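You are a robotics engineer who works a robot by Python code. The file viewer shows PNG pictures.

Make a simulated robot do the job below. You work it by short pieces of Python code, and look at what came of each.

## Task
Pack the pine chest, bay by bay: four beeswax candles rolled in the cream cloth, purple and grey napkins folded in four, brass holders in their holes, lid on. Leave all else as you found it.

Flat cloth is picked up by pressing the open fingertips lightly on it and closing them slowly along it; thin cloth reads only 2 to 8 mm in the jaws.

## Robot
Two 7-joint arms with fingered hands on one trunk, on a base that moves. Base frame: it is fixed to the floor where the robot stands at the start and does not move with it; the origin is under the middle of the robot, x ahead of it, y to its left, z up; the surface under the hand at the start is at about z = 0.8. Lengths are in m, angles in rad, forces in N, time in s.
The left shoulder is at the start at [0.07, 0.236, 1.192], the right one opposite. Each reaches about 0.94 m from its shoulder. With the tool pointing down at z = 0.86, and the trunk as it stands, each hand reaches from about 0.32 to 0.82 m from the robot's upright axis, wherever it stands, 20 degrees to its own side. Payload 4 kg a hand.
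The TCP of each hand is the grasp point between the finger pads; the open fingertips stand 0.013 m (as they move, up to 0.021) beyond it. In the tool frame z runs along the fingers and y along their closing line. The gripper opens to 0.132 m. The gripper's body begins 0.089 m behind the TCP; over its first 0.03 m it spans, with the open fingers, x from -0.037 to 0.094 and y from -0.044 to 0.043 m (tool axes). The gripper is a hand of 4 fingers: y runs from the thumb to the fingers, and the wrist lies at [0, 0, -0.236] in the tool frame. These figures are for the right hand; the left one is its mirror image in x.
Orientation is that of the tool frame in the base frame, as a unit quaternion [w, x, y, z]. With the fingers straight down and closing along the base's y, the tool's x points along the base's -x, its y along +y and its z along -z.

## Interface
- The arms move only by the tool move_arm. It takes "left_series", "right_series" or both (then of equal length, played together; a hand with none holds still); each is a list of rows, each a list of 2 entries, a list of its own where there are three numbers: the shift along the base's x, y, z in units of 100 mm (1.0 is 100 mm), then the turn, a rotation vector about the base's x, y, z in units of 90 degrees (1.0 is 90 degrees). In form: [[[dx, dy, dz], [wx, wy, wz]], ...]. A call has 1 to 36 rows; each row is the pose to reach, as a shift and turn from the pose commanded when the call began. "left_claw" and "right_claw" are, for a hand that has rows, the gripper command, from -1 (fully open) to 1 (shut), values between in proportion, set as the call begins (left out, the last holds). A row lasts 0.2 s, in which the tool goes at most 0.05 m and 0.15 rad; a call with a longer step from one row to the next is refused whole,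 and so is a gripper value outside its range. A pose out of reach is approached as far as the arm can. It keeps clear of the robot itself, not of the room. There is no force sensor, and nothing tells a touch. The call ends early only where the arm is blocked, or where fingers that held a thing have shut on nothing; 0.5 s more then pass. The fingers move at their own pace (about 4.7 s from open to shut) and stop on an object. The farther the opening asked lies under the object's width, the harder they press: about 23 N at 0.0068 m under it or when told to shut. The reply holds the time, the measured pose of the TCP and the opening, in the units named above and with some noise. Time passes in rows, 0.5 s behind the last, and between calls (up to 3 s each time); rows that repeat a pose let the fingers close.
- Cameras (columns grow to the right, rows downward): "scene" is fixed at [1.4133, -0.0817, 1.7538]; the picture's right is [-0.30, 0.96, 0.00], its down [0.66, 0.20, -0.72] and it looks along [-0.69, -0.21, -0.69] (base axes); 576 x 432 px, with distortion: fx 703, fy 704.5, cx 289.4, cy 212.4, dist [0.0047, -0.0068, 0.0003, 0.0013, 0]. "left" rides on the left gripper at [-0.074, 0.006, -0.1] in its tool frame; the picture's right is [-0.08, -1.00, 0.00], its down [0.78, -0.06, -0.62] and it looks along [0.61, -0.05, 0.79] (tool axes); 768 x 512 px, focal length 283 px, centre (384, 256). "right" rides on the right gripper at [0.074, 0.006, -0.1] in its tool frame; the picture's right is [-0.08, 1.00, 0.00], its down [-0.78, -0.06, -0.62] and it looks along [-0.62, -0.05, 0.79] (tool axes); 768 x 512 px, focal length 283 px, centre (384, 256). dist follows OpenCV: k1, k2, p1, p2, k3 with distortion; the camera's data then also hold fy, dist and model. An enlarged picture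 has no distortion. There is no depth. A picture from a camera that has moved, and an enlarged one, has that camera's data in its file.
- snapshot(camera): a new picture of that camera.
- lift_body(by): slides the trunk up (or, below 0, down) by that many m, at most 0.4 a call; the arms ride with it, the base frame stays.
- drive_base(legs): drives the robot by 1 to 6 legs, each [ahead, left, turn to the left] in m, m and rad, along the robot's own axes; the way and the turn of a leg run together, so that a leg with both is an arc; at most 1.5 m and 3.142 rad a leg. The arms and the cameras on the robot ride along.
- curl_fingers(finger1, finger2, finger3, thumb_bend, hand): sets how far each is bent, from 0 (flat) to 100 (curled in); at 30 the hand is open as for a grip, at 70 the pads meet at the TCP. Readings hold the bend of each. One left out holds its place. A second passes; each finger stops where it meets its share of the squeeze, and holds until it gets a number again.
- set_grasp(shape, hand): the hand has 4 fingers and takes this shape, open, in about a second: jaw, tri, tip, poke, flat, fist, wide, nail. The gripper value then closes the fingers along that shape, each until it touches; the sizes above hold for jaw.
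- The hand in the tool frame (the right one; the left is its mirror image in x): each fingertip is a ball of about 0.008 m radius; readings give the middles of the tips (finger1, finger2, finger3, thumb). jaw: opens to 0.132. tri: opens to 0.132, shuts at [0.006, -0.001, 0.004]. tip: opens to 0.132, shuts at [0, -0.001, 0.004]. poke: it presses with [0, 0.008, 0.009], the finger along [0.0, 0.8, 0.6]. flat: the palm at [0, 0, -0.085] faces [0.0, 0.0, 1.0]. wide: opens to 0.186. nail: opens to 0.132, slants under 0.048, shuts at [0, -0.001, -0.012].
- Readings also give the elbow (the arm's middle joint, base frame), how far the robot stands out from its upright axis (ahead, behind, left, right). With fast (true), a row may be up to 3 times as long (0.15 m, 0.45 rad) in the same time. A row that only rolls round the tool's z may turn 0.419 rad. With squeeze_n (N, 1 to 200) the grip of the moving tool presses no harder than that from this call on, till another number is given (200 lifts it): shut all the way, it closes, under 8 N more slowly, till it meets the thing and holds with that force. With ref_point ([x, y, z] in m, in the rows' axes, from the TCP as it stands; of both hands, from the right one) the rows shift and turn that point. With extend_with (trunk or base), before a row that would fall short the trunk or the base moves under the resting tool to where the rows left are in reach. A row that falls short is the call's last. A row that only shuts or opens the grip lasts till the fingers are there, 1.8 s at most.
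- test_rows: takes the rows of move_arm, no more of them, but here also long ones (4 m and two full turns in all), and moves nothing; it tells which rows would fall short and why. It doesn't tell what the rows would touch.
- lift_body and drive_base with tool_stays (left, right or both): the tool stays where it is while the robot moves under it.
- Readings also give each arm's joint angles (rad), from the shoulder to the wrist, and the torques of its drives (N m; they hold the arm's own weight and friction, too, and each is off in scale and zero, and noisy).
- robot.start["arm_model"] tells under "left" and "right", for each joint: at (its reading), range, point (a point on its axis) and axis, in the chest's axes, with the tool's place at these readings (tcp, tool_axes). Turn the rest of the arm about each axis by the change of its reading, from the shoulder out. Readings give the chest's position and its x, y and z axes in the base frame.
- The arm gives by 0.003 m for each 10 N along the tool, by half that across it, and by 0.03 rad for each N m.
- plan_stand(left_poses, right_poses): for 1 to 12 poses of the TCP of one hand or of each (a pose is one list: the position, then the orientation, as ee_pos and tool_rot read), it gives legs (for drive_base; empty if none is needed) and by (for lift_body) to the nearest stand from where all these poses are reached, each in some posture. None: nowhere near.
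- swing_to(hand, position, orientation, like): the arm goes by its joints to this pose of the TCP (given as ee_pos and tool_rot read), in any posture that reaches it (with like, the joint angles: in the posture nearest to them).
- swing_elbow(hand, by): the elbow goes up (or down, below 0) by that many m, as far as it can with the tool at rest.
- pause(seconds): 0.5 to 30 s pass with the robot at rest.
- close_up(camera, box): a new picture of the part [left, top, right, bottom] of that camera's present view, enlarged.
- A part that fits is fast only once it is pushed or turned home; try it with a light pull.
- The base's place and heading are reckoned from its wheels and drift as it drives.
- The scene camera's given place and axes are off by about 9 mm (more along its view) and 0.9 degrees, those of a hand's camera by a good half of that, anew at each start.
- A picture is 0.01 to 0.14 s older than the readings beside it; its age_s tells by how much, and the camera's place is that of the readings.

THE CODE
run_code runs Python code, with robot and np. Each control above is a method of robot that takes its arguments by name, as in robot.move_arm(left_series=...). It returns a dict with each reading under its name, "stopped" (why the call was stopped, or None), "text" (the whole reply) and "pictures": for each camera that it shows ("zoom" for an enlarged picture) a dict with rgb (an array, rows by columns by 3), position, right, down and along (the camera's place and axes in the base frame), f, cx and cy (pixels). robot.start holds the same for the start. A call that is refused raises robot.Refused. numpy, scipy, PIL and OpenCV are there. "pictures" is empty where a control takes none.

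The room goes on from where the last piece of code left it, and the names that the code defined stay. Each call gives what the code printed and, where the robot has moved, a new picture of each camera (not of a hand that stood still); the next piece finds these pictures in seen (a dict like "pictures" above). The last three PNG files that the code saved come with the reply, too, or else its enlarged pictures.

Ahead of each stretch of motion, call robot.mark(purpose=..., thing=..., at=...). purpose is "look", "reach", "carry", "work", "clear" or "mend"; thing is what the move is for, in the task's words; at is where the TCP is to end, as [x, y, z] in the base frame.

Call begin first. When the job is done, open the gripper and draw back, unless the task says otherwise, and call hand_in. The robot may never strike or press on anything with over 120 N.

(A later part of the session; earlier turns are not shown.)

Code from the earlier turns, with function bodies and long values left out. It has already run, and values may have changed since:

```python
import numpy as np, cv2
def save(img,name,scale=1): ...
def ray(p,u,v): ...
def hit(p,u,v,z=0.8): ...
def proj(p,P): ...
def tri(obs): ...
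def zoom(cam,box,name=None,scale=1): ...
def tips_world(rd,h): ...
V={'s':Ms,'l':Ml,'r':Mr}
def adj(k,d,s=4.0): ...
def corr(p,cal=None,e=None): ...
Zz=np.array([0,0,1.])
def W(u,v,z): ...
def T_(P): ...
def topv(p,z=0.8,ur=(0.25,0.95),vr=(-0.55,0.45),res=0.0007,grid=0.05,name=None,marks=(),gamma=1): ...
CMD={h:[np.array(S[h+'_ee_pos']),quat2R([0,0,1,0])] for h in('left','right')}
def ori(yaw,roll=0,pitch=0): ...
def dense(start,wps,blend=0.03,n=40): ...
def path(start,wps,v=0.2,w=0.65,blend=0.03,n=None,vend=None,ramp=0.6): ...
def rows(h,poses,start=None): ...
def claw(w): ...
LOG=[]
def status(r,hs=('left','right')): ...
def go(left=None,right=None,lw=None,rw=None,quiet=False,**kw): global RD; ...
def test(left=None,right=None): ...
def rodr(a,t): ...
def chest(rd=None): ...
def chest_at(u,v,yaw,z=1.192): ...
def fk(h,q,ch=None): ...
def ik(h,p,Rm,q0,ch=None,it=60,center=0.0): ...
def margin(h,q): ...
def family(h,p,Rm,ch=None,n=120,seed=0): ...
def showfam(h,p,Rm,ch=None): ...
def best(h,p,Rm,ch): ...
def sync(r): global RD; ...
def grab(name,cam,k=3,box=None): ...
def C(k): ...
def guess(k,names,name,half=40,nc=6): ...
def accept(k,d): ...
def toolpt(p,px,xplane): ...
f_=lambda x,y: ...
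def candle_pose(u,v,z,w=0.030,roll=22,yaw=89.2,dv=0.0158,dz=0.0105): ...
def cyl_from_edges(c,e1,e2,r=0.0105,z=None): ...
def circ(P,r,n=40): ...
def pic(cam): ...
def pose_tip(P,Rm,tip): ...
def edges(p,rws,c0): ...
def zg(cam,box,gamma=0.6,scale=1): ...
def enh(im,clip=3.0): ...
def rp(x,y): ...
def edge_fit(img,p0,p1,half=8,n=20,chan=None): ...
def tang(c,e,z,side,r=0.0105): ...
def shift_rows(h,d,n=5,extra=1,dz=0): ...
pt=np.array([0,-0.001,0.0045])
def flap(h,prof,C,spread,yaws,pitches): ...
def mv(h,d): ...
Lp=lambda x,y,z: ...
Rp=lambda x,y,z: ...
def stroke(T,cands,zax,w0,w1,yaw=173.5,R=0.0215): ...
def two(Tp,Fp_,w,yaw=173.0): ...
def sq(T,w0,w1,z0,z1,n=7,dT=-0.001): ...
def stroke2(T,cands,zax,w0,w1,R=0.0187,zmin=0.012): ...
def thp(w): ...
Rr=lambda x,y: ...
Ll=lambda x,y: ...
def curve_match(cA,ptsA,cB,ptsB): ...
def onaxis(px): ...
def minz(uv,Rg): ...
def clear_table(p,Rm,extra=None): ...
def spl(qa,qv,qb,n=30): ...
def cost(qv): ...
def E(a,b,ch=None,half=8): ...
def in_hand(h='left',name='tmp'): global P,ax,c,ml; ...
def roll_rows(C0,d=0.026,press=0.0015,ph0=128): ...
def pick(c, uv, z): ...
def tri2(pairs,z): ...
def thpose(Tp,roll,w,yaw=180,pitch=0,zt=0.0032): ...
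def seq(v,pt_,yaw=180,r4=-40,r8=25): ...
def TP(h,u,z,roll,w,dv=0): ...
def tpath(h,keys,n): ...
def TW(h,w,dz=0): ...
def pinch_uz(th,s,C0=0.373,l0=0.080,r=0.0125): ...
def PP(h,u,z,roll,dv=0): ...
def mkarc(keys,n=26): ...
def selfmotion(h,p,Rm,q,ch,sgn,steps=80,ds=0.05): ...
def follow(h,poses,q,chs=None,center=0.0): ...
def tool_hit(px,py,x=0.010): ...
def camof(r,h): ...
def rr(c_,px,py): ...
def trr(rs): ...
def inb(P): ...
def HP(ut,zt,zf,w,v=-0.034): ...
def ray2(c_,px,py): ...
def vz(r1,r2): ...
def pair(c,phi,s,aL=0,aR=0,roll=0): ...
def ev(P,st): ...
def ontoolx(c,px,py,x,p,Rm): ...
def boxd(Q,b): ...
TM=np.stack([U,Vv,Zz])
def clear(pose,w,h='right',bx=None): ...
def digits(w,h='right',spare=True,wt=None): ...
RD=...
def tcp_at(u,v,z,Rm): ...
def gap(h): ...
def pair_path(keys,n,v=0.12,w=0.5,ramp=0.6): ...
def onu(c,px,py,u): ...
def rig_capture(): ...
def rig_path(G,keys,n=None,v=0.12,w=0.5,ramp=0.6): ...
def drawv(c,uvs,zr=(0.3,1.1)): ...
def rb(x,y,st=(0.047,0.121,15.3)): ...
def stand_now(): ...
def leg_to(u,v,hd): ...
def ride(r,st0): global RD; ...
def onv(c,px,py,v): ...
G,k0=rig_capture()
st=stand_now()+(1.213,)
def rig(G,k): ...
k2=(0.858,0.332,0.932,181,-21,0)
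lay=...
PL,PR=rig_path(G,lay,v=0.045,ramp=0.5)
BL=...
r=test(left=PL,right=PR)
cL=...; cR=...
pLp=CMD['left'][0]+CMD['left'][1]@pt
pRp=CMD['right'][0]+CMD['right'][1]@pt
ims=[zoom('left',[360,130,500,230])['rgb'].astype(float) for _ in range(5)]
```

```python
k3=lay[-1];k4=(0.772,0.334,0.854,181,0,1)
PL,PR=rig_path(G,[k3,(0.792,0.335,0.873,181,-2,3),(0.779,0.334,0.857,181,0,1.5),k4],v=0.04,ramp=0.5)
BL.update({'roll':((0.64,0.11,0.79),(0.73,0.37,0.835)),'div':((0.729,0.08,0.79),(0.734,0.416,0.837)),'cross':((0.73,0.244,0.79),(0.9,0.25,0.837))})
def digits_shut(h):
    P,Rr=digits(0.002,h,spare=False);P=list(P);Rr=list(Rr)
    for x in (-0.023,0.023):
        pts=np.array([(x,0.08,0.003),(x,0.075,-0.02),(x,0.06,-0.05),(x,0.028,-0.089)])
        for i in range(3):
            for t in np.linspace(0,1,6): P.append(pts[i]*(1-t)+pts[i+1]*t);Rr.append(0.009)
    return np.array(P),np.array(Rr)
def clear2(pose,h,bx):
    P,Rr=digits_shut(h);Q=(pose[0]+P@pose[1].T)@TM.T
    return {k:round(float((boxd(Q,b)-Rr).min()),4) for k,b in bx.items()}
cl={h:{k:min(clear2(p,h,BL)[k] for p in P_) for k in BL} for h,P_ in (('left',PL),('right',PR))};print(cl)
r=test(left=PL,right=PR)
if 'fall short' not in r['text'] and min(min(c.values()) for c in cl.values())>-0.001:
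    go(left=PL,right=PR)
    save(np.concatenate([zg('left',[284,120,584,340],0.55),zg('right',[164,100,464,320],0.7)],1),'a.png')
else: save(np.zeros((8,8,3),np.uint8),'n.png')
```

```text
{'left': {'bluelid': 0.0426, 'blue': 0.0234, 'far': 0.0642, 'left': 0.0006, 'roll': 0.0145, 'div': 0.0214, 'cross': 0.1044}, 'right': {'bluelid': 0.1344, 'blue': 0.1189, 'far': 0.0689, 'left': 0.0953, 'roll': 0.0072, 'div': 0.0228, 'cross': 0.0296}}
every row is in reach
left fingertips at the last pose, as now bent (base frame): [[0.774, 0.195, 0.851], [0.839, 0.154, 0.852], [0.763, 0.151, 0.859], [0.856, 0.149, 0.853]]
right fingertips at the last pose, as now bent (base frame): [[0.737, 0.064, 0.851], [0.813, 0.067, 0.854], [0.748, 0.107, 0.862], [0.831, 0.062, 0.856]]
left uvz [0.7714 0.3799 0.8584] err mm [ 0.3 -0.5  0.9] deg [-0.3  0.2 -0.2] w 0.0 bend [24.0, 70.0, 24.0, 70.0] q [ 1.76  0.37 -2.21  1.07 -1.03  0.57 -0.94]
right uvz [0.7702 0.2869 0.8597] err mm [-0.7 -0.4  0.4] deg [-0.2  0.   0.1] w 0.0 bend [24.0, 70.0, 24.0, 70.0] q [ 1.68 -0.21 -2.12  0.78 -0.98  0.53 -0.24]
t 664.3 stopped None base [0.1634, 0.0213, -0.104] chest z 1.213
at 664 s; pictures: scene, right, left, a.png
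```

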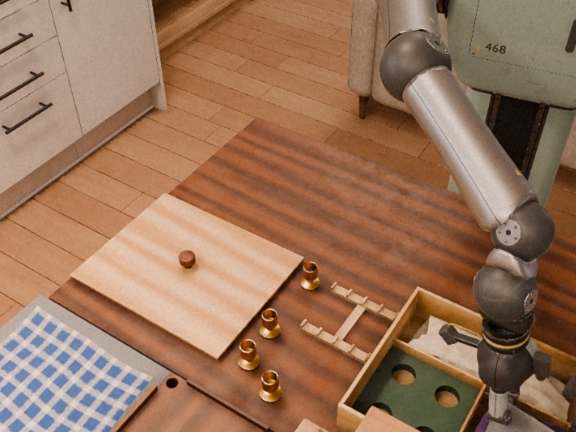

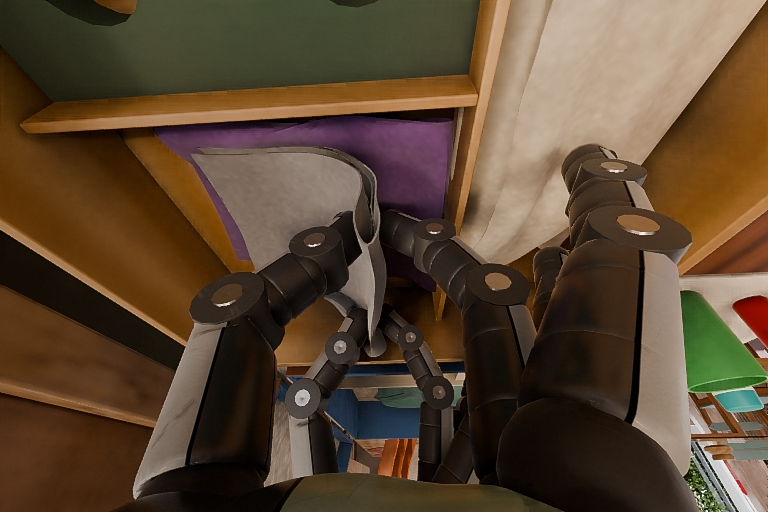

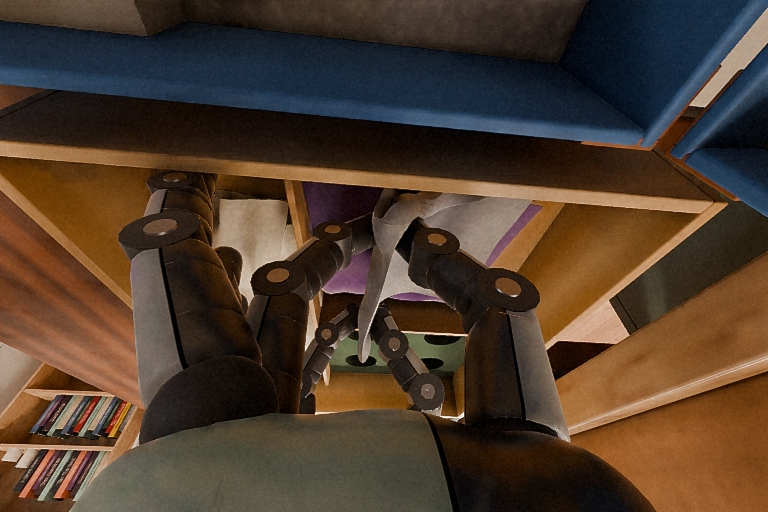

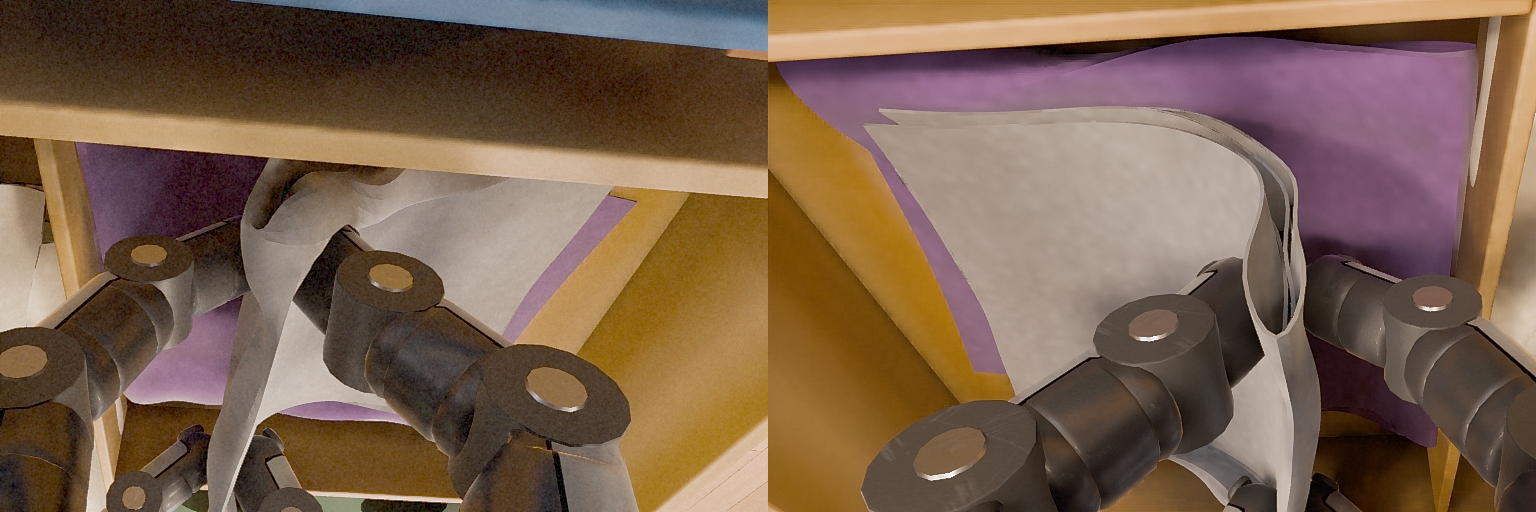

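```python
k6=(0.765,0.328,0.93,181,-3,0)
PL2,PR2=rig_path(G,[k4,(0.761,0.332,0.856,181,0,0),(0.759,0.331,0.88,181,0,0),k6],v=[0.009,0.04,0.08],ramp=0.4)
print(len(PL2))
r=test(left=PL2,right=PR2)
if 'fall short' not in r['text']:
    robot.mark(purpose='clear',thing='grey napkin',at=[float(x) for x in PR2[-1][0]])
    go(left=PL2,right=PR2,lw=0.04,rw=0.04)
    mL=grab('g7L','left',3);mR=grab('g7R','right',3);cL=corr(mL);cR=corr(mR)
    save(np.concatenate([zg('left',[254,60,614,300],0.6),zg('right',[154,40,514,280],0.65)],1),'a.png')
    save(zg('scene',[456,342,576,432],0.8,1),'b.png',1.5)
```

```text
15
every row is in reach
left fingertips at the last pose, as now bent (base frame): [[0.766, 0.191, 0.924], [0.831, 0.15, 0.927], [0.754, 0.147, 0.931], [0.848, 0.145, 0.93]]
right fingertips at the last pose, as now bent (base frame): [[0.729, 0.06, 0.922], [0.805, 0.063, 0.928], [0.739, 0.103, 0.933], [0.822, 0.058, 0.931]]
left uvz [0.7643 0.3736 0.9345] err mm [ 0.4 -0.7  0.2] deg [ 0.1  0.  -0.2] w 0.0396 bend [2.0, 58.0, 5.0, 58.0] q [ 1.93  0.44 -2.18  1.26 -1.08  0.53 -0.87]
right uvz [0.763  0.281  0.9348] err mm [-0.7 -0.2  0.4] deg [-0.2  0.   0.2] w 0.0404 bend [1.0, 58.0, 1.0, 58.0] q [ 1.82 -0.1  -1.99  1.02 -1.04  0.45 -0.18]
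t 668.5 stopped None base [0.1634, 0.0213, -0.104] chest z 1.2122
at 669 s; pictures: scene, right, left, a.png, b.png
```

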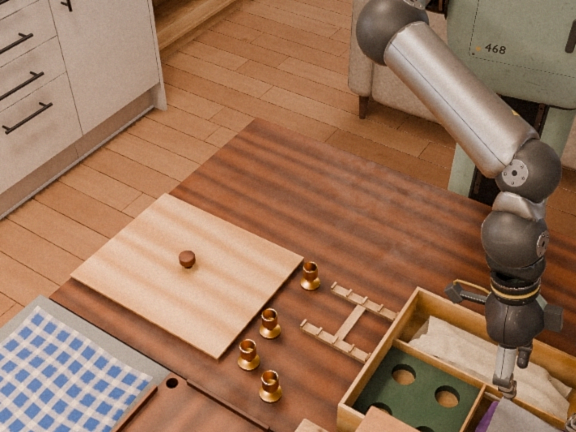

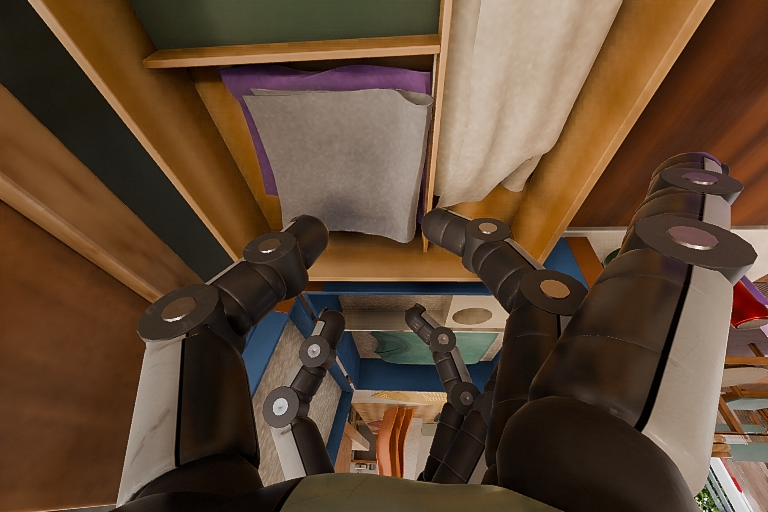

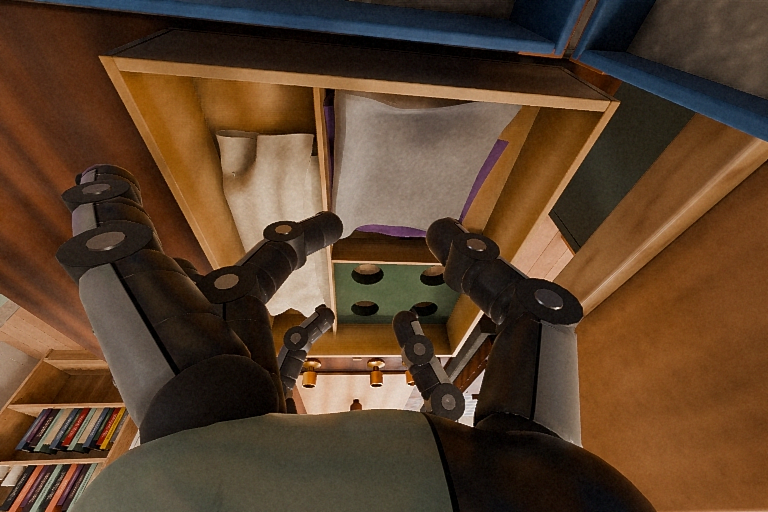

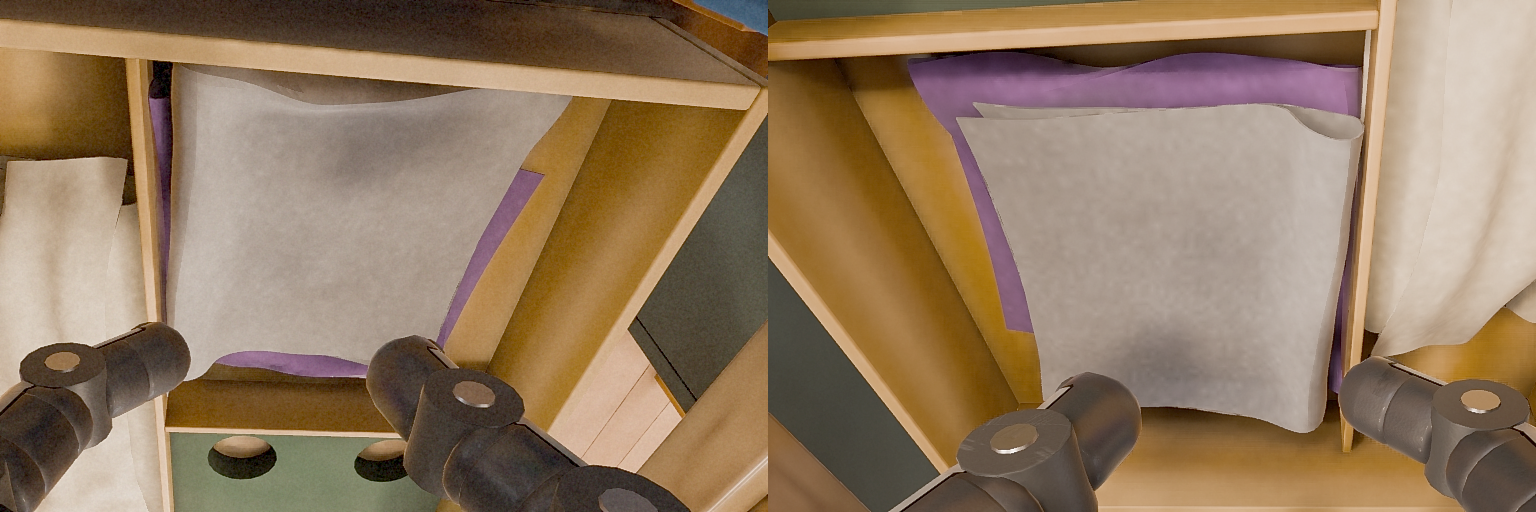

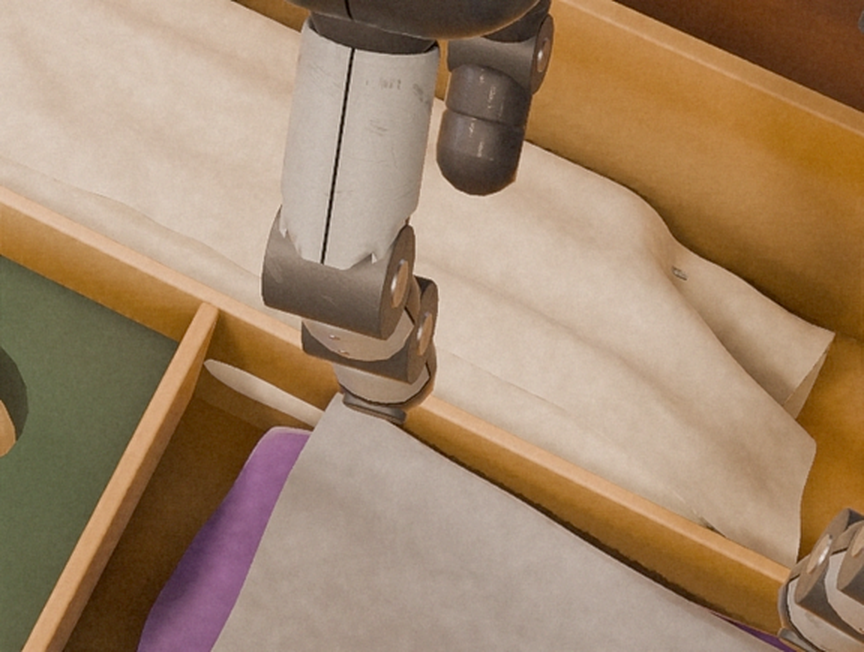

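```python
X,e=tri([(cR,410*3+1,238*3+1),(cL,338*3+1,92*3+1)]);print('grey corner',T_(X),np.round(e,4))
def blob(c,z,ur,vr,fn,res=0.0002):
    im=topv(c,z,ur,vr,res=res,grid=0);m=fn(im.astype(float)).astype(np.uint8)
    return im,m
def hole_fit(c,uv,z,r0=0.019,res=0.0002,show=False):
    ur=(uv[0]-0.03,uv[0]+0.03);vr=(uv[1]-0.03,uv[1]+0.03)
    im=topv(c,z,ur,vr,res=res,grid=0).astype(float);im=cv2.GaussianBlur(im,(0,0),1.5)
    cx=cy=0.03/res
    for it in range(3):
        pts=[]
        for a in np.linspace(0,2*np.pi,90,endpoint=False):
            rr=np.linspace(r0-0.006/(it+1),r0+0.006/(it+1),60)/res
            xs=(cx+rr*np.cos(a)).astype(np.float32)[None];ys=(cy+rr*np.sin(a)).astype(np.float32)[None]
            pr=cv2.remap(im.astype(np.float32),xs,ys,cv2.INTER_LINEAR)[0]
            ref=pr[-6:].mean(0);d=np.linalg.norm(np.log(pr+8)-np.log(ref+8),axis=1)
            if d.max()<0.25: continue
            k=np.where(d>min(0.5*d.max(),0.45))[0]
            if len(k)==0 or k[-1]>52: continue
            pts.append((xs[0,k[-1]],ys[0,k[-1]]))
        pts=np.array(pts);w=np.ones(len(pts))
        for _ in range(6):
            A=np.c_[2*pts,np.ones(len(pts))]*w[:,None];s=np.linalg.lstsq(A,(pts**2).sum(1)*w,rcond=None)[0]
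            rad=np.sqrt(s[2]+s[0]**2+s[1]**2);e=np.linalg.norm(pts-s[:2],axis=1)-rad;w=1/(1+(e/2)**2)
        cx,cy=s[:2];r0=rad*res
    return np.array([ur[1]-cy*res,vr[1]-cx*res]),r0,len(pts),float(np.median(np.abs(e))*res)
for nm in ('p4L','p4R'):
    c=corr(V[nm])
    for z in (0.820,0.823):
        print(nm,z,[ (lambda f:(f[0].round(4).tolist(),round(f[1],4),f[2]))(hole_fit(c,uv,z)) for uv in [(0.852,0.201),(0.852,0.128),(0.769,0.201),(0.769,0.128)]])
c=cL
print('g7L',[ (lambda f:(f[0].round(4).tolist(),round(f[1],4),f[2]))(hole_fit(c,uv,0.821)) for uv in [(0.852,0.204),(0.852,0.131),(0.769,0.204),(0.769,0.131)]])
save(topv(corr(V['p4R']),0.821,(0.72,0.91),(0.08,0.26),res=0.00025,grid=0.02,gamma=0.7),'a.png')
```

```text
grey corner [0.7404 0.4004 0.8302] [0.0029 0.0029]
p4L 0.82 [([0.8498, 0.2032], np.float64(0.0191), 90), ([0.8496, 0.1304], np.float64(0.019), 90), ([0.7677, 0.2033], np.float64(0.0191), 90), ([0.7675, 0.1304], np.float64(0.019), 90)]
p4L 0.823 [([0.8474, 0.2041], np.float64(0.0189), 90), ([0.8473, 0.132], np.float64(0.0188), 90), ([0.7661, 0.2042], np.float64(0.0189), 90), ([0.766, 0.1321], np.float64(0.0188), 90)]
p4R 0.82 [([0.8548, 0.2011], np.float64(0.0191), 90), ([0.855, 0.1277], np.float64(0.0192), 90), ([0.7723, 0.201], np.float64(0.0192), 90), ([0.7726, 0.1275], np.float64(0.0192), 90)]
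p4R 0.823 [([0.8522, 0.1994], np.float64(0.019), 90), ([0.8525, 0.1268], np.float64(0.019), 90), ([0.7706, 0.1993], np.float64(0.019), 90), ([0.7709, 0.1266], np.float64(0.019), 90)]
g7L [([0.8485, 0.2074], np.float64(0.0205), 71), ([0.8469, 0.1342], np.float64(0.0188), 89), ([0.7656, 0.2063], np.float64(0.0189), 88), ([0.7656, 0.1342], np.float64(0.0188), 90)]
at 669 s; pictures: a.png
```

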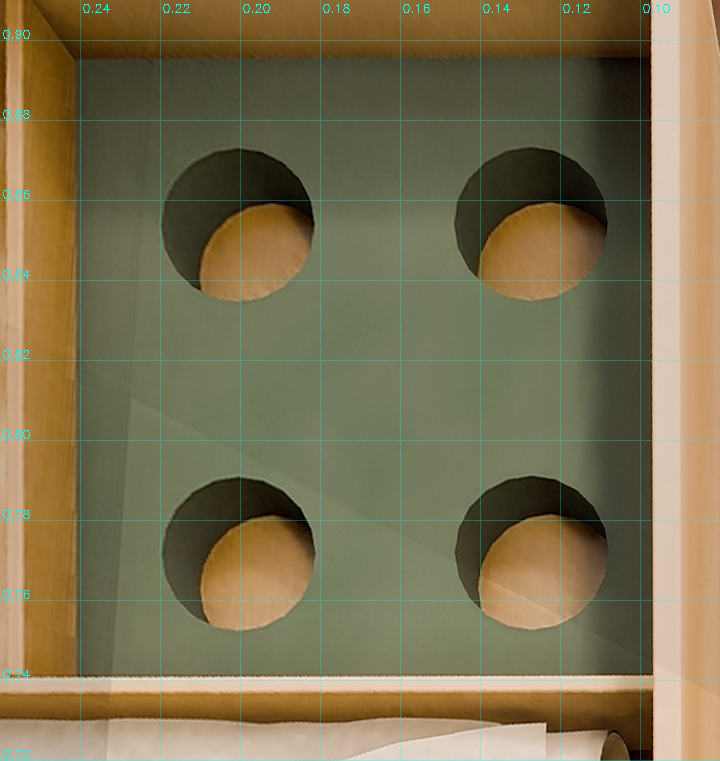

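```python
CH={'near':((0.634,0.085,0.79),(0.640,0.421,0.868)),'far':((0.895,0.085,0.79),(0.902,0.421,0.868)),'right':((0.634,0.087,0.79),(0.902,0.094,0.868)),
    'div':((0.729,0.09,0.79),(0.733,0.416,0.837)),'cross':((0.73,0.241,0.79),(0.9,0.2465,0.837)),'roll':((0.64,0.11,0.79),(0.73,0.37,0.836)),'ins':((0.73,0.09,0.79),(0.9,0.245,0.821)),'nap':((0.733,0.25,0.79),(0.89,0.41,0.84))}
HO={'FL':(0.853,0.204),'FR':(0.853,0.131),'NL':(0.771,0.204),'NR':(0.771,0.131)}
def cyld(Q,c,r,ztop):
    d=np.stack([np.linalg.norm(Q[:,:2]-c,axis=1)-r,Q[:,2]-ztop],1)
    return np.linalg.norm(np.maximum(d,0),axis=1)+np.minimum(d.max(1),0)
def clr(pose,w,bx,cyl=(),h='right'):
    P,Rr=digits(w,h);Q=(pose[0]+P@pose[1].T)@TM.T
    o={k:round(float((boxd(Q,b)-Rr).min()),4) for k,b in bx.items()}
    for i,(c,r_,zt) in enumerate(cyl): o['c%d'%i]=round(float((cyld(Q,np.array(c),r_,zt)-Rr).min()),4)
    return o
ch=chest()
for nm,oth in [('FL',[]),('FR',['FL']),('NL',['FL','FR']),('NR',['FL','FR','NL'])]:
    res=[]
    for yaw in range(100,280,10):
        for roll in (-10,-5,0,5):
            for pit in (-20,-10,0,10):
                ps=pose_tip(W(*HO[nm],0.842),ori(yaw,roll,pit),pt)
                c_=clr(ps,0.036,CH,[(HO[o],0.013,0.851) for o in oth]);res.append((min(c_.values()),min(c_,key=c_.get),yaw,roll,pit,ps))
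    res.sort(key=lambda x:-x[0]);k=0;print(nm)
    for mc,wh,yaw,roll,pit,ps in res[:90]:
        mg=best('right',*ps,ch)[0]
        if mg>0.1: print('   ',yaw,roll,pit,mc,wh,round(mg,2));k+=1
        if k>=9: break
save(np.zeros((8,8,3),np.uint8),'n.png')
```

```text
FL
    130 5 -20 0.01 cross 0.38
    130 5 -10 0.0083 far 0.23
    220 -10 0 0.0079 ins 0.21
    120 5 -20 0.0076 cross 0.36
    120 5 -10 0.0076 cross 0.24
    230 -10 0 0.0075 right 0.22
    220 -10 10 0.0072 ins 0.13
    230 -10 10 0.0072 ins 0.21
    230 -10 -10 0.0065 right 0.13
FR
    140 -10 0 0.0078 right 0.19
    150 -10 -10 0.0072 ins 0.25
    150 -10 0 0.0062 far 0.17
    160 -10 -10 0.0055 far 0.27
    140 -5 0 0.0052 right 0.12
    150 -5 -10 0.0051 far 0.26
    140 -10 -10 0.0043 right 0.22
    160 -10 0 0.0043 far 0.17
    170 -10 -10 0.0035 far 0.3
NL
    140 5 -10 0.0104 div 0.3
    140 5 0 0.0104 ins 0.23
    220 5 -20 0.0104 ins 0.12
    220 5 -10 0.0104 ins 0.11
    130 5 -20 0.01 cross 0.37
    130 5 -10 0.01 cross 0.29
    130 5 0 0.0098 cross 0.25
    140 5 -20 0.0098 div 0.39
    220 0 -10 0.0093 div 0.3
NR
    150 0 10 0.0067 div 0.17
    160 5 0 0.0066 div 0.21
    150 0 0 0.0065 div 0.2
    140 0 10 0.0063 right 0.2
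    160 5 -10 0.0057 right 0.3
    170 5 0 0.0057 div 0.2
    170 5 10 0.0057 div 0.12
    170 5 -10 0.0056 div 0.3
    170 5 -20 0.0055 div 0.39
at 669 s; pictures: n.png
```

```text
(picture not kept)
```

```python
OR={'FL':ori(132,2,-13),'FR':ori(143,-3,-3),'NL':ori(140,2,-8),'NR':ori(156,3,0)}
HP0={1:(0.673,-0.103),2:(0.801,-0.102),3:(0.871,-0.096),4:(0.900,-0.034)}
for i,nm in zip((1,2,3,4),OR):
    print(nm,[round(best('right',*pose_tip(W(*q,z),OR[nm],pt),ch)[0],2) for q,z in [(HP0[i],0.836),(HP0[i],0.92),(HO[nm],0.92),(HO[nm],0.8425)]],min(clr(pose_tip(W(*HO[nm],0.8425),OR[nm],pt),0.03,CH).values()))
hov=pose_tip(W(*HP0[1],0.878),OR['FL'],pt)
PR=path(CMD['right'],[pose_tip(W(0.70,0.02,0.925),ori(145,0,-13),pt),hov],v=0.2,w=0.5,blend=0.06)
park=pose_tip(W(0.50,0.36,0.97),ori(185,-10,5),pt)
PL=path(CMD['left'],[park],v=0.2,n=len(PR))
print(len(PR),min(min(clr(p,0.046,CH).values()) for p in PR))
r=test(left=PL,right=PR)
if 'fall short' not in r['text']:
    robot.mark(purpose='reach',thing='brass holder',at=[float(x) for x in W(*HP0[1],0.84)])
    go(left=PL,right=PR,rw=0.046,squeeze_n=8)
    save(zg('right',[284,90,484,250],0.7),'a.png',1.5)
```

```text
FL [0.25, 0.14, 0.27, 0.31] 0.009
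FR [0.19, 0.13, 0.22, 0.27] 0.0054
NL [0.24, 0.17, 0.25, 0.26] 0.0111
NR [-0.0, -0.0, 0.2, 0.21] 0.0087
14 0.0495
every row is in reach
left fingertips at the last pose, as now bent (base frame): [[0.482, 0.252, 0.967], [0.552, 0.213, 0.965], [0.477, 0.205, 0.967], [0.608, 0.202, 0.976]]
right fingertips at the last pose, as now bent (base frame): [[0.55, -0.203, 0.893], [0.606, -0.258, 0.879], [0.59, -0.183, 0.904], [0.631, -0.31, 0.878]]
left uvz [0.498  0.3595 0.9746] err mm [-0.2 -0.7  0.4] deg [-0.1 -0.2 -0.1] w 0.0396 bend [2.0, 58.0, 0.0, 58.0] q [ 2.24  1.05 -2.06  2.49 -1.25  0.13 -0.26]
right uvz [ 0.6714 -0.1021  0.883 ] err mm [-0.3  0.9  0.6] deg [ 0.  -0.1 -0.1] w 0.0456 bend [1.0, 56.0, 1.0, 56.0] q [ 1.83  1.06 -1.97  2.12 -1.14 -0.06  0.48]
t 672.6 stopped None base [0.1633, 0.0213, -0.104] chest z 1.2121
at 673 s; pictures: scene, right, left, a.png
```

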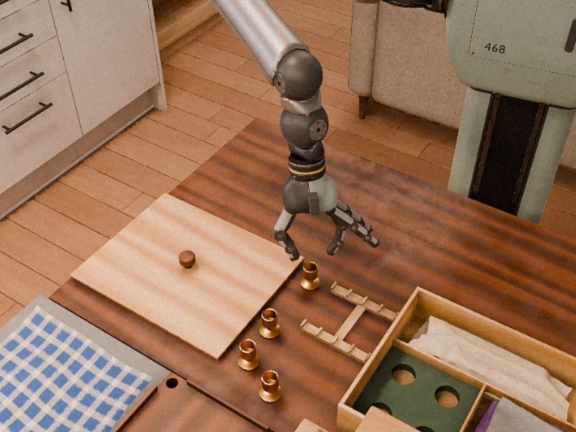

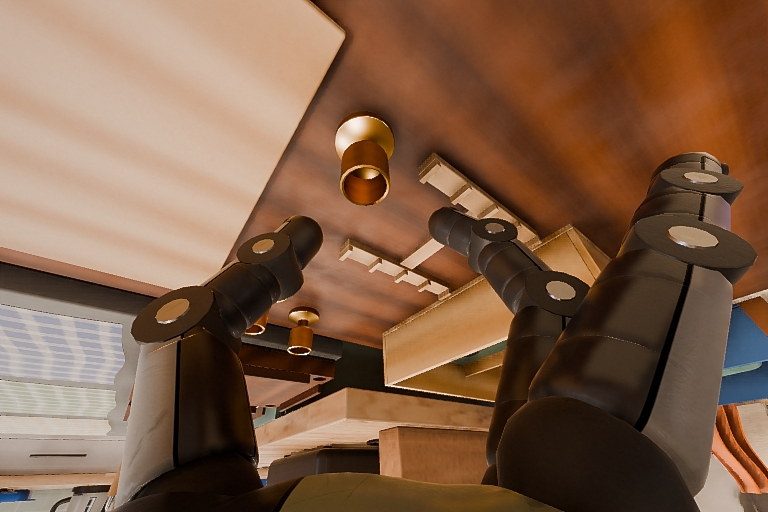

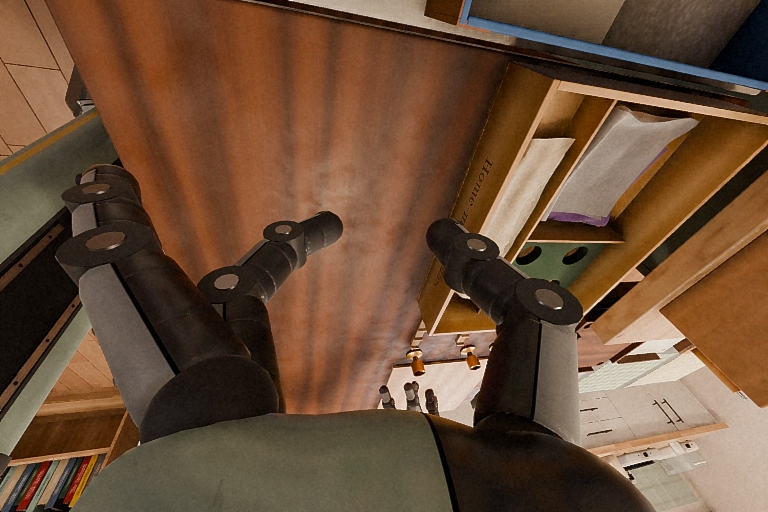

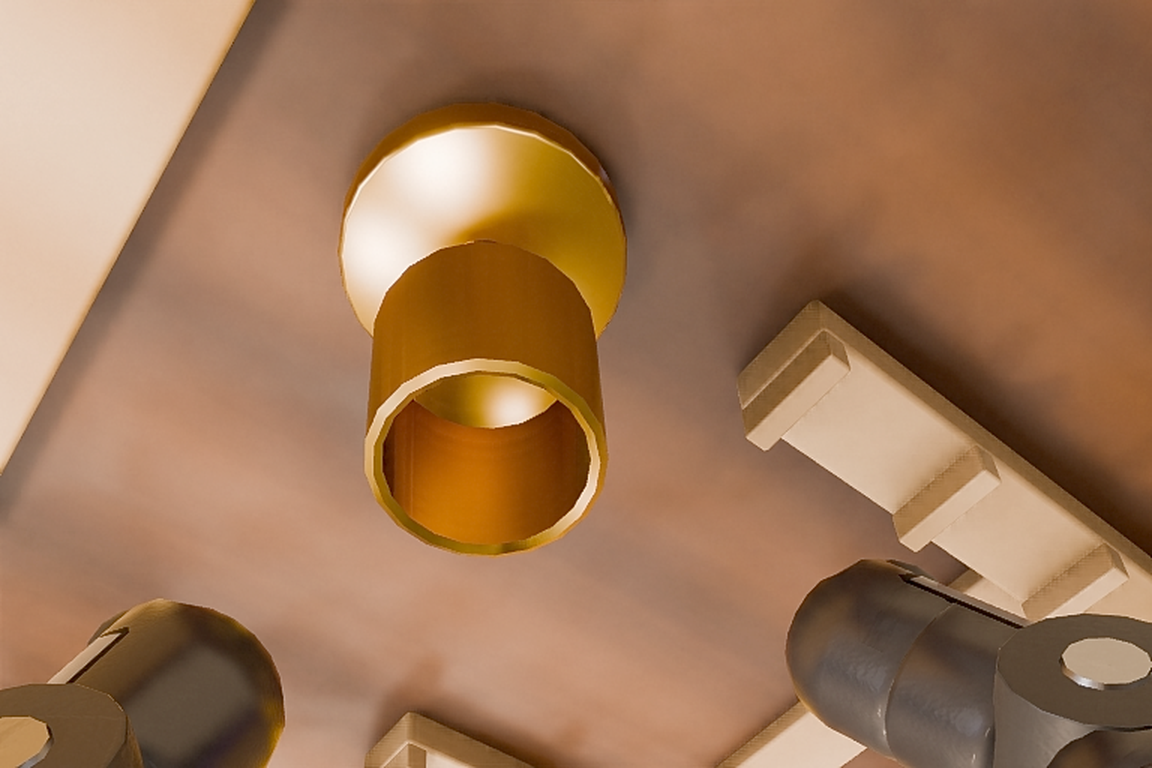

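```python
zr=zoom('right',[284,90,484,250]);zr['cam']='right';zrc=corr(zr)
def circ(c,pts,z,s=1.5):
    Q=np.array([T_(hit(c,(a+0.5)/s-0.5,(b+0.5)/s-0.5,z)) for a,b in pts]);Q=np.array([(hit(c,(a+0.5)/s-0.5,(b+0.5)/s-0.5,z)@TM.T)[:2] for a,b in pts])
    sol=np.linalg.lstsq(np.c_[2*Q,np.ones(len(Q))],(Q**2).sum(1),rcond=None)[0];r_=np.sqrt(sol[2]+sol[0]**2+sol[1]**2)
    return sol[:2].round(4),round(float(r_),4),round(float(np.abs(np.linalg.norm(Q-sol[:2],axis=1)-r_).max()),4)
top=[(365,455),(607,455),(485,359),(495,556),(385,402),(560,378),(592,415),(590,505),(545,545),(430,545),(385,505)]
bb=[(490,102),(440,106),(390,133),(350,185),(545,115),(590,150),(617,200)]
bt=[(490,124),(430,133),(380,163),(345,215),(340,255),(550,137),(595,175),(622,225),(625,270),(600,330),(365,330)]
cb=[(480,240),(430,252),(390,290),(374,325),(540,255),(580,295),(596,335)]
for z in (0.842,0.844,0.846,0.848): print('top',z,circ(zrc,top,z))
for z in (0.798,0.800,0.802): print('bb',z,circ(zrc,bb,z))
for z in (0.802,0.804,0.806,0.808): print('bt',z,circ(zrc,bt,z))
for z in (0.82,0.823,0.826): print('cb',z,circ(zrc,cb,z))
t=tips_world(RD,'right');print([(proj(zrc,q)*1.5).round(0) for q in t[[1,3]]],[T_(q) for q in t[[1,3]]])
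save(np.zeros((8,8,3),np.uint8),'n.png')
```

```text
top 0.842 (array([ 0.6777, -0.1031]), 0.0132, 0.0003)
top 0.844 (array([ 0.6765, -0.104 ]), 0.0129, 0.0003)
top 0.846 (array([ 0.6752, -0.1049]), 0.0127, 0.0003)
top 0.848 (array([ 0.674 , -0.1058]), 0.0125, 0.0003)
bb 0.798 (array([ 0.6768, -0.1038]), 0.0181, 0.0001)
bb 0.8 (array([ 0.6758, -0.1045]), 0.0179, 0.0001)
bb 0.802 (array([ 0.6749, -0.1051]), 0.0176, 0.0001)
bt 0.802 (array([ 0.6774, -0.1034]), 0.0182, 0.0003)
bt 0.804 (array([ 0.6765, -0.1041]), 0.0179, 0.0003)
bt 0.806 (array([ 0.6755, -0.1047]), 0.0177, 0.0003)
bt 0.808 (array([ 0.6746, -0.1054]), 0.0175, 0.0003)
cb 0.82 (array([ 0.6772, -0.1035]), 0.0132, 0.0002)
cb 0.823 (array([ 0.6757, -0.1046]), 0.0129, 0.0002)
cb 0.826 (array([ 0.6741, -0.1057]), 0.0126, 0.0002)
[array([882., 668.]), array([186., 706.])] [array([ 0.6521, -0.0778,  0.8797]), array([ 0.6941, -0.1258,  0.8777])]
at 673 s; pictures: n.png
```

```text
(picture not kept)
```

```python
g=pose_tip(W(0.6762,-0.1048,0.836),OR['FL'],pt)
PR=path(CMD['right'],[g],v=0.07,n=6)
r=test(right=PR)
if 'fall short' not in r['text']:
    go(right=PR)
    a=zg('right',[284,120,484,290],0.7)
    RD=robot.curl_fingers(finger2=70,thumb_bend=70,hand='right');LOG.append(RD);status(RD,['right']);print(gap('right'),RD['right_fingertips'])
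    save(np.concatenate([a,zg('right',[284,120,484,290],0.7)],1),'a.png')
```

```text
every row is in reach
right fingertips at the last pose, as now bent (base frame): [[0.552, -0.206, 0.851], [0.607, -0.258, 0.837], [0.592, -0.186, 0.862], [0.635, -0.315, 0.836]]
right uvz [ 0.6746 -0.1044  0.8409] err mm [-0.3  0.5  0.5] deg [-0.1  0.  -0.1] w 0.0456 bend [1.0, 56.0, 1.0, 56.0] q [ 1.73  1.04 -2.    2.07 -1.06 -0.13  0.42]
t 673.9 stopped None base [0.1634, 0.0213, -0.104] chest z 1.2121
right uvz [ 0.6745 -0.1044  0.8411] err mm [-0.4  0.4  0.7] deg [ 0.  -0.1 -0.1] w 0.11 bend [1.0, 59.0, 1.0, 66.0] q [ 1.73  1.05 -2.    2.07 -1.06 -0.13  0.42]
t 675.2 stopped None base [0.1634, 0.0213, -0.104] chest z 1.2121
0.0436 [[0.0228, 0.1019, -0.0114], [0.0, 0.0244, 0.0081], [-0.0223, 0.1035, -0.0136], [-0.0003, -0.0191, 0.0054]]
at 675 s; pictures: scene, right, a.png
```

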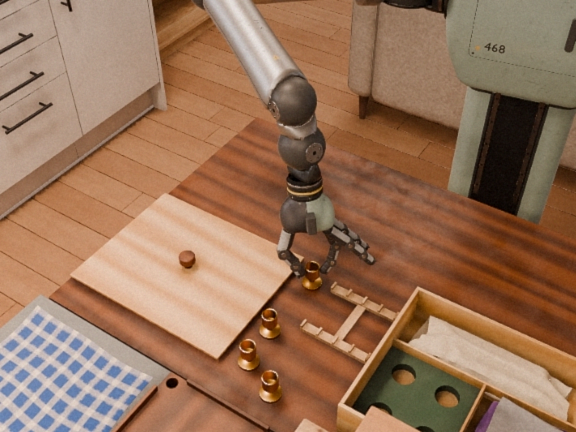

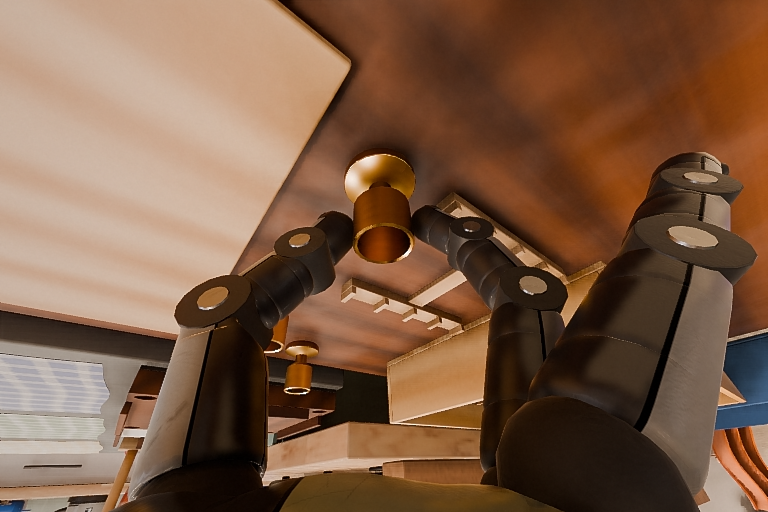

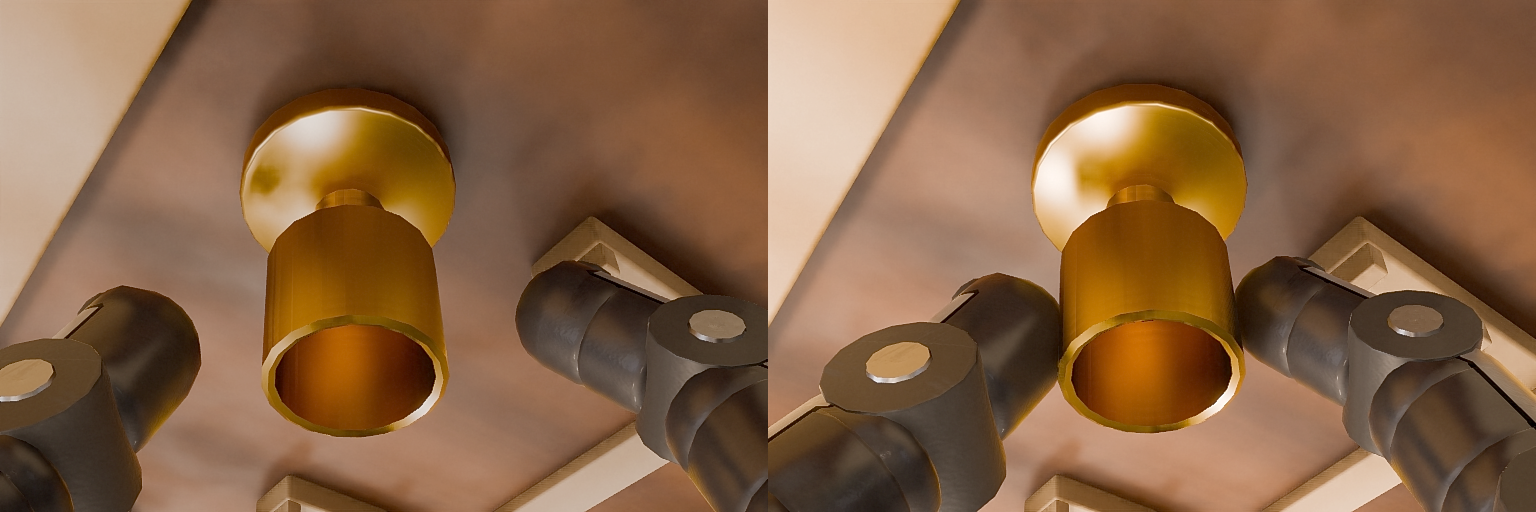

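```python
hp=np.array([0,0.0025,0.0045])
def carry_to(nm,hp,zh=0.878,zt=0.922):
    Rm=OR[nm];p0=T_(CMD['right'][0]+CMD['right'][1]@hp)
    d=np.array(HO[nm])-p0[:2];d/=np.linalg.norm(d)
    return path(CMD['right'],[pose_tip(W(p0[0],p0[1],0.875),Rm,hp),pose_tip(W(p0[0]+0.05*d[0],p0[1]+0.05*d[1],zt),Rm,hp),pose_tip(W(HO[nm][0]-0.008*d[0],HO[nm][1]-0.008*d[1],zt),Rm,hp),pose_tip(W(*HO[nm],zh),Rm,hp)],v=0.16,blend=0.022,vend=(0.05,0.02))
def foot_clear(P,hp,bx):
    out=[]
    for p,Rm in P:
        c=(p+Rm@hp)@TM.T;Q=np.array([c+np.array([0.018*np.cos(a),0.018*np.sin(a),-0.037]) for a in np.linspace(0,6.28,16)])
        out.append(min(float(boxd(Q,b).min()) for b in bx.values()))
    return round(min(out),4)
PR=carry_to('FL',hp)
fc=foot_clear(PR,hp,CH);hc=min(min(clr(p,0.03,CH).values()) for p in PR);print(len(PR),fc,hc)
r=test(right=PR)
if 'fall short' not in r['text'] and fc>0.004 and hc>0.003:
    robot.mark(purpose='carry',thing='brass holder',at=[float(x) for x in W(*HO['FL'],0.847)])
    go(right=PR);print(gap('right'),RD['right_fingertips'])
    zr=zoom('right',[294,100,474,280]);zr['cam']='right';zrc=corr(zr)
    save((255*(zr['rgb']/255.)**0.65).astype(np.uint8),'a.png',2)
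```

```text
20 0.017 0.0173
every row is in reach
right fingertips at the last pose, as now bent (base frame): [[0.809, 0.039, 0.892], [0.868, -0.02, 0.875], [0.849, 0.059, 0.904], [0.885, -0.056, 0.877]]
right uvz [0.8535 0.2015 0.8826] err mm [-0.5  0.1  0.3] deg [ 0.1 -0.  -0.2] w 0.1012 bend [1.0, 57.0, 1.0, 70.0] q [ 1.66 -0.05 -1.98  0.75 -1.1   0.32  0.36]
t 680.4 stopped None base [0.1634, 0.0213, -0.104] chest z 1.2124
0.0383 [[0.0228, 0.1019, -0.0114], [-0.0002, 0.0273, 0.0091], [-0.0223, 0.1035, -0.0136], [0.0, -0.0106, 0.0037]]
at 680 s; pictures: scene, right, a.png
```

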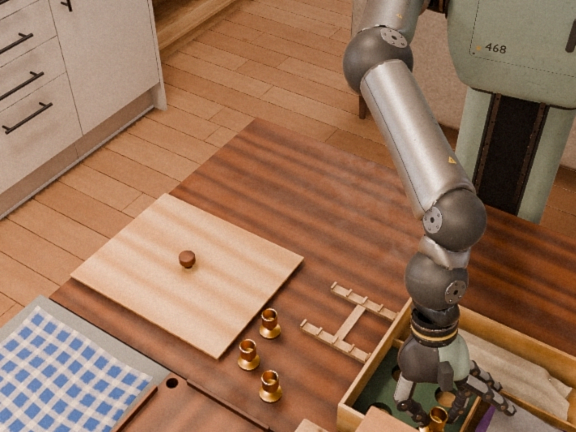

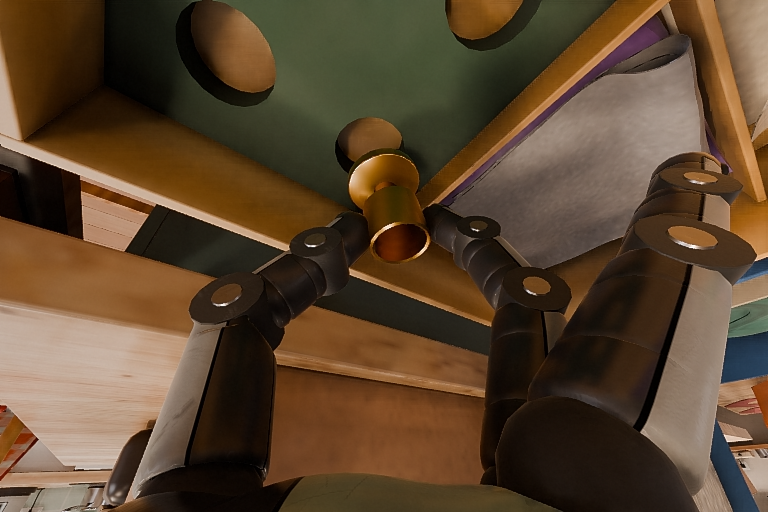

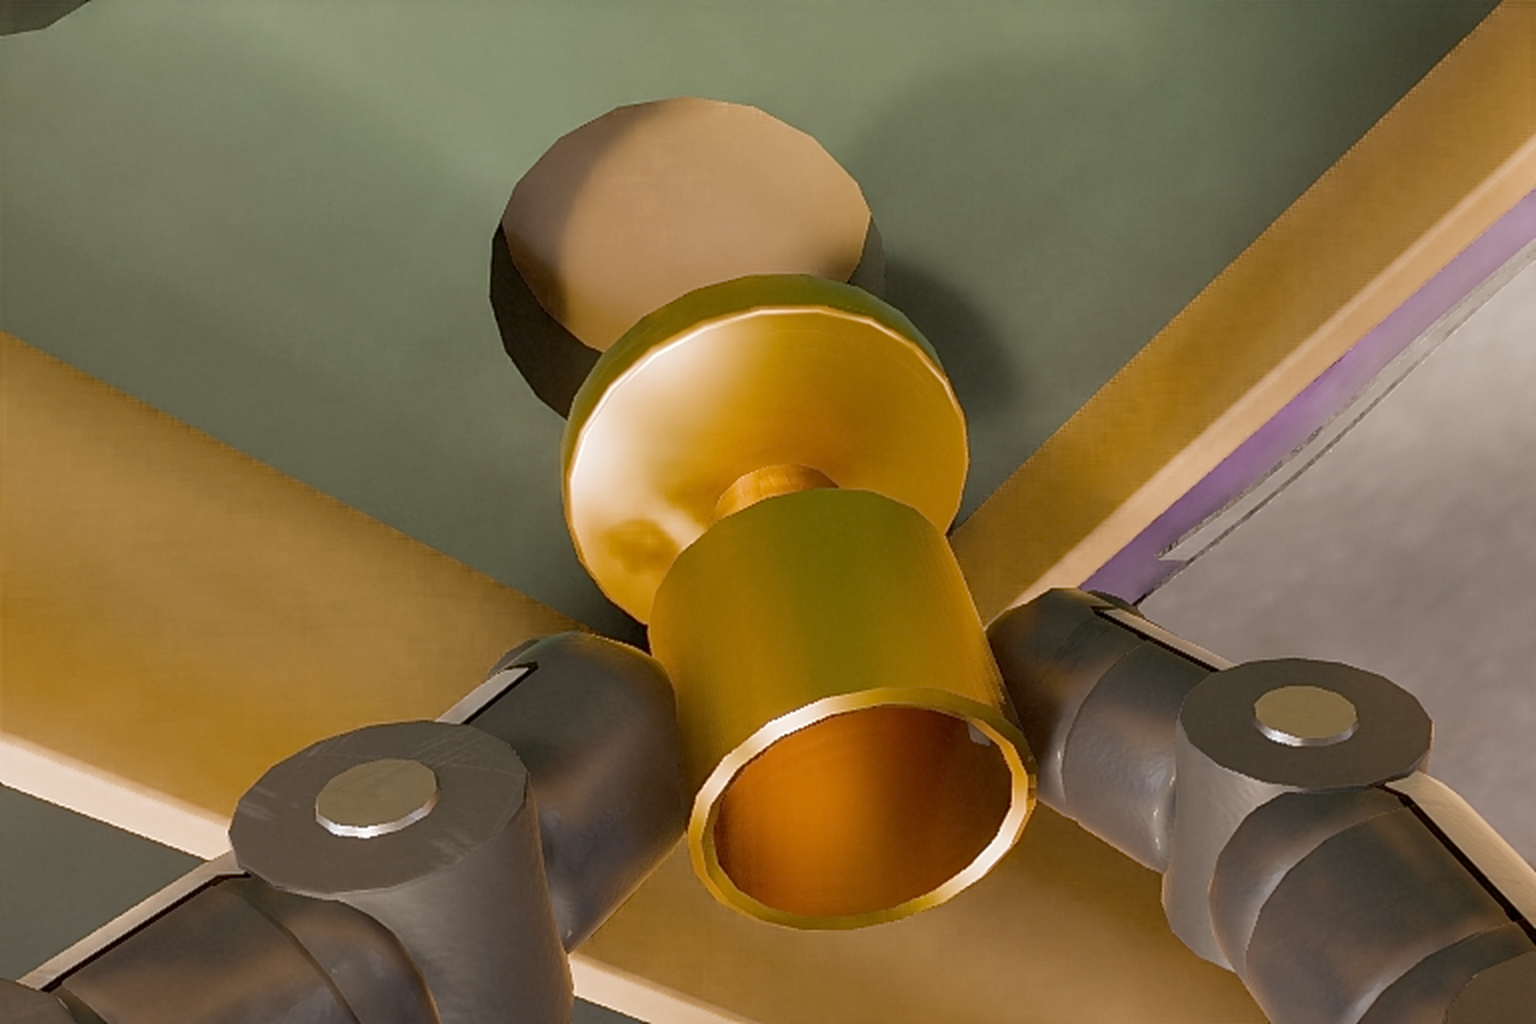

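```python
from scipy.optimize import least_squares
def fit_holder(c,obs,s,x0):
    """obs: list of (radius,height,points)"""
    def res(x):
        ax=np.array([x[3],x[4],0])@TM+Zz;ax/=np.linalg.norm(ax);b=W(*x[:3]);out=[]
        for r_,h_,pts in obs:
            cc=b+ax*h_
            for a,bb_ in pts:
                o,d=ray(c,(a+0.5)/s-0.5,(bb_+0.5)/s-0.5);q=o+d*((cc-o)@ax)/(d@ax);out.append(np.linalg.norm(q-cc)-r_)
        return np.array(out)
    f=least_squares(res,x0,x_scale=[1e-3]*3+[0.02]*2);return f.x,np.abs(f.fun).max()
top=[(690,830),(697,787),(735,745),(795,708),(890,685),(965,693),(1015,722),(1038,775),(1025,825),(975,885),(900,920),(830,930),(755,918),(708,882)]
bt=[(790,307),(720,315),(650,352),(595,415),(567,490),(578,560),(620,612),(860,315),(920,352),(957,410),(968,470),(955,530)]
bb=[(790,273),(735,277),(680,298),(620,342),(578,398),(850,283),(905,318),(935,355)]
cb=[(830,488),(770,497),(715,525),(668,575),(650,625),(880,495),(925,520)]
# reference dims from the standing holder (table at 0.800)
obs=[(0.01285,0.045,top),(0.0178,0.005,bt),(0.0179,0.0,bb),(0.0129,0.0225,cb)]
x,e=fit_holder(zrc,obs,2,[0.853,0.204,0.842,0,0]);print(x.round(4),e,'tilt deg',np.degrees(np.arctan(x[3:])).round(1))
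hole=[(690,97),(620,107),(557,138),(513,186),(492,245),(490,303),(507,360),(545,402),(757,105),(815,135),(857,183),(883,238),(885,290)]
for z in (0.820,0.822): print(z,circ(zrc,hole,z,2))
m=grab('h1','right',2);c=corr(m);print(hole_fit(c,(0.853,0.131),0.821))
save(np.zeros((8,8,3),np.uint8),'n.png')
```

```text
[ 0.8509  0.2057  0.8427 -0.1017  0.0718] 0.0004988908732099367 tilt deg [-5.8  4.1]
0.82 (array([0.8521, 0.1991]), 0.0194, 0.0003)
0.822 (array([0.8511, 0.1983]), 0.0191, 0.0003)
(array([0.852 , 0.1254]), np.float64(0.019115978202838762), 86, 7.15736125738033e-05)
at 680 s; pictures: n.png
```

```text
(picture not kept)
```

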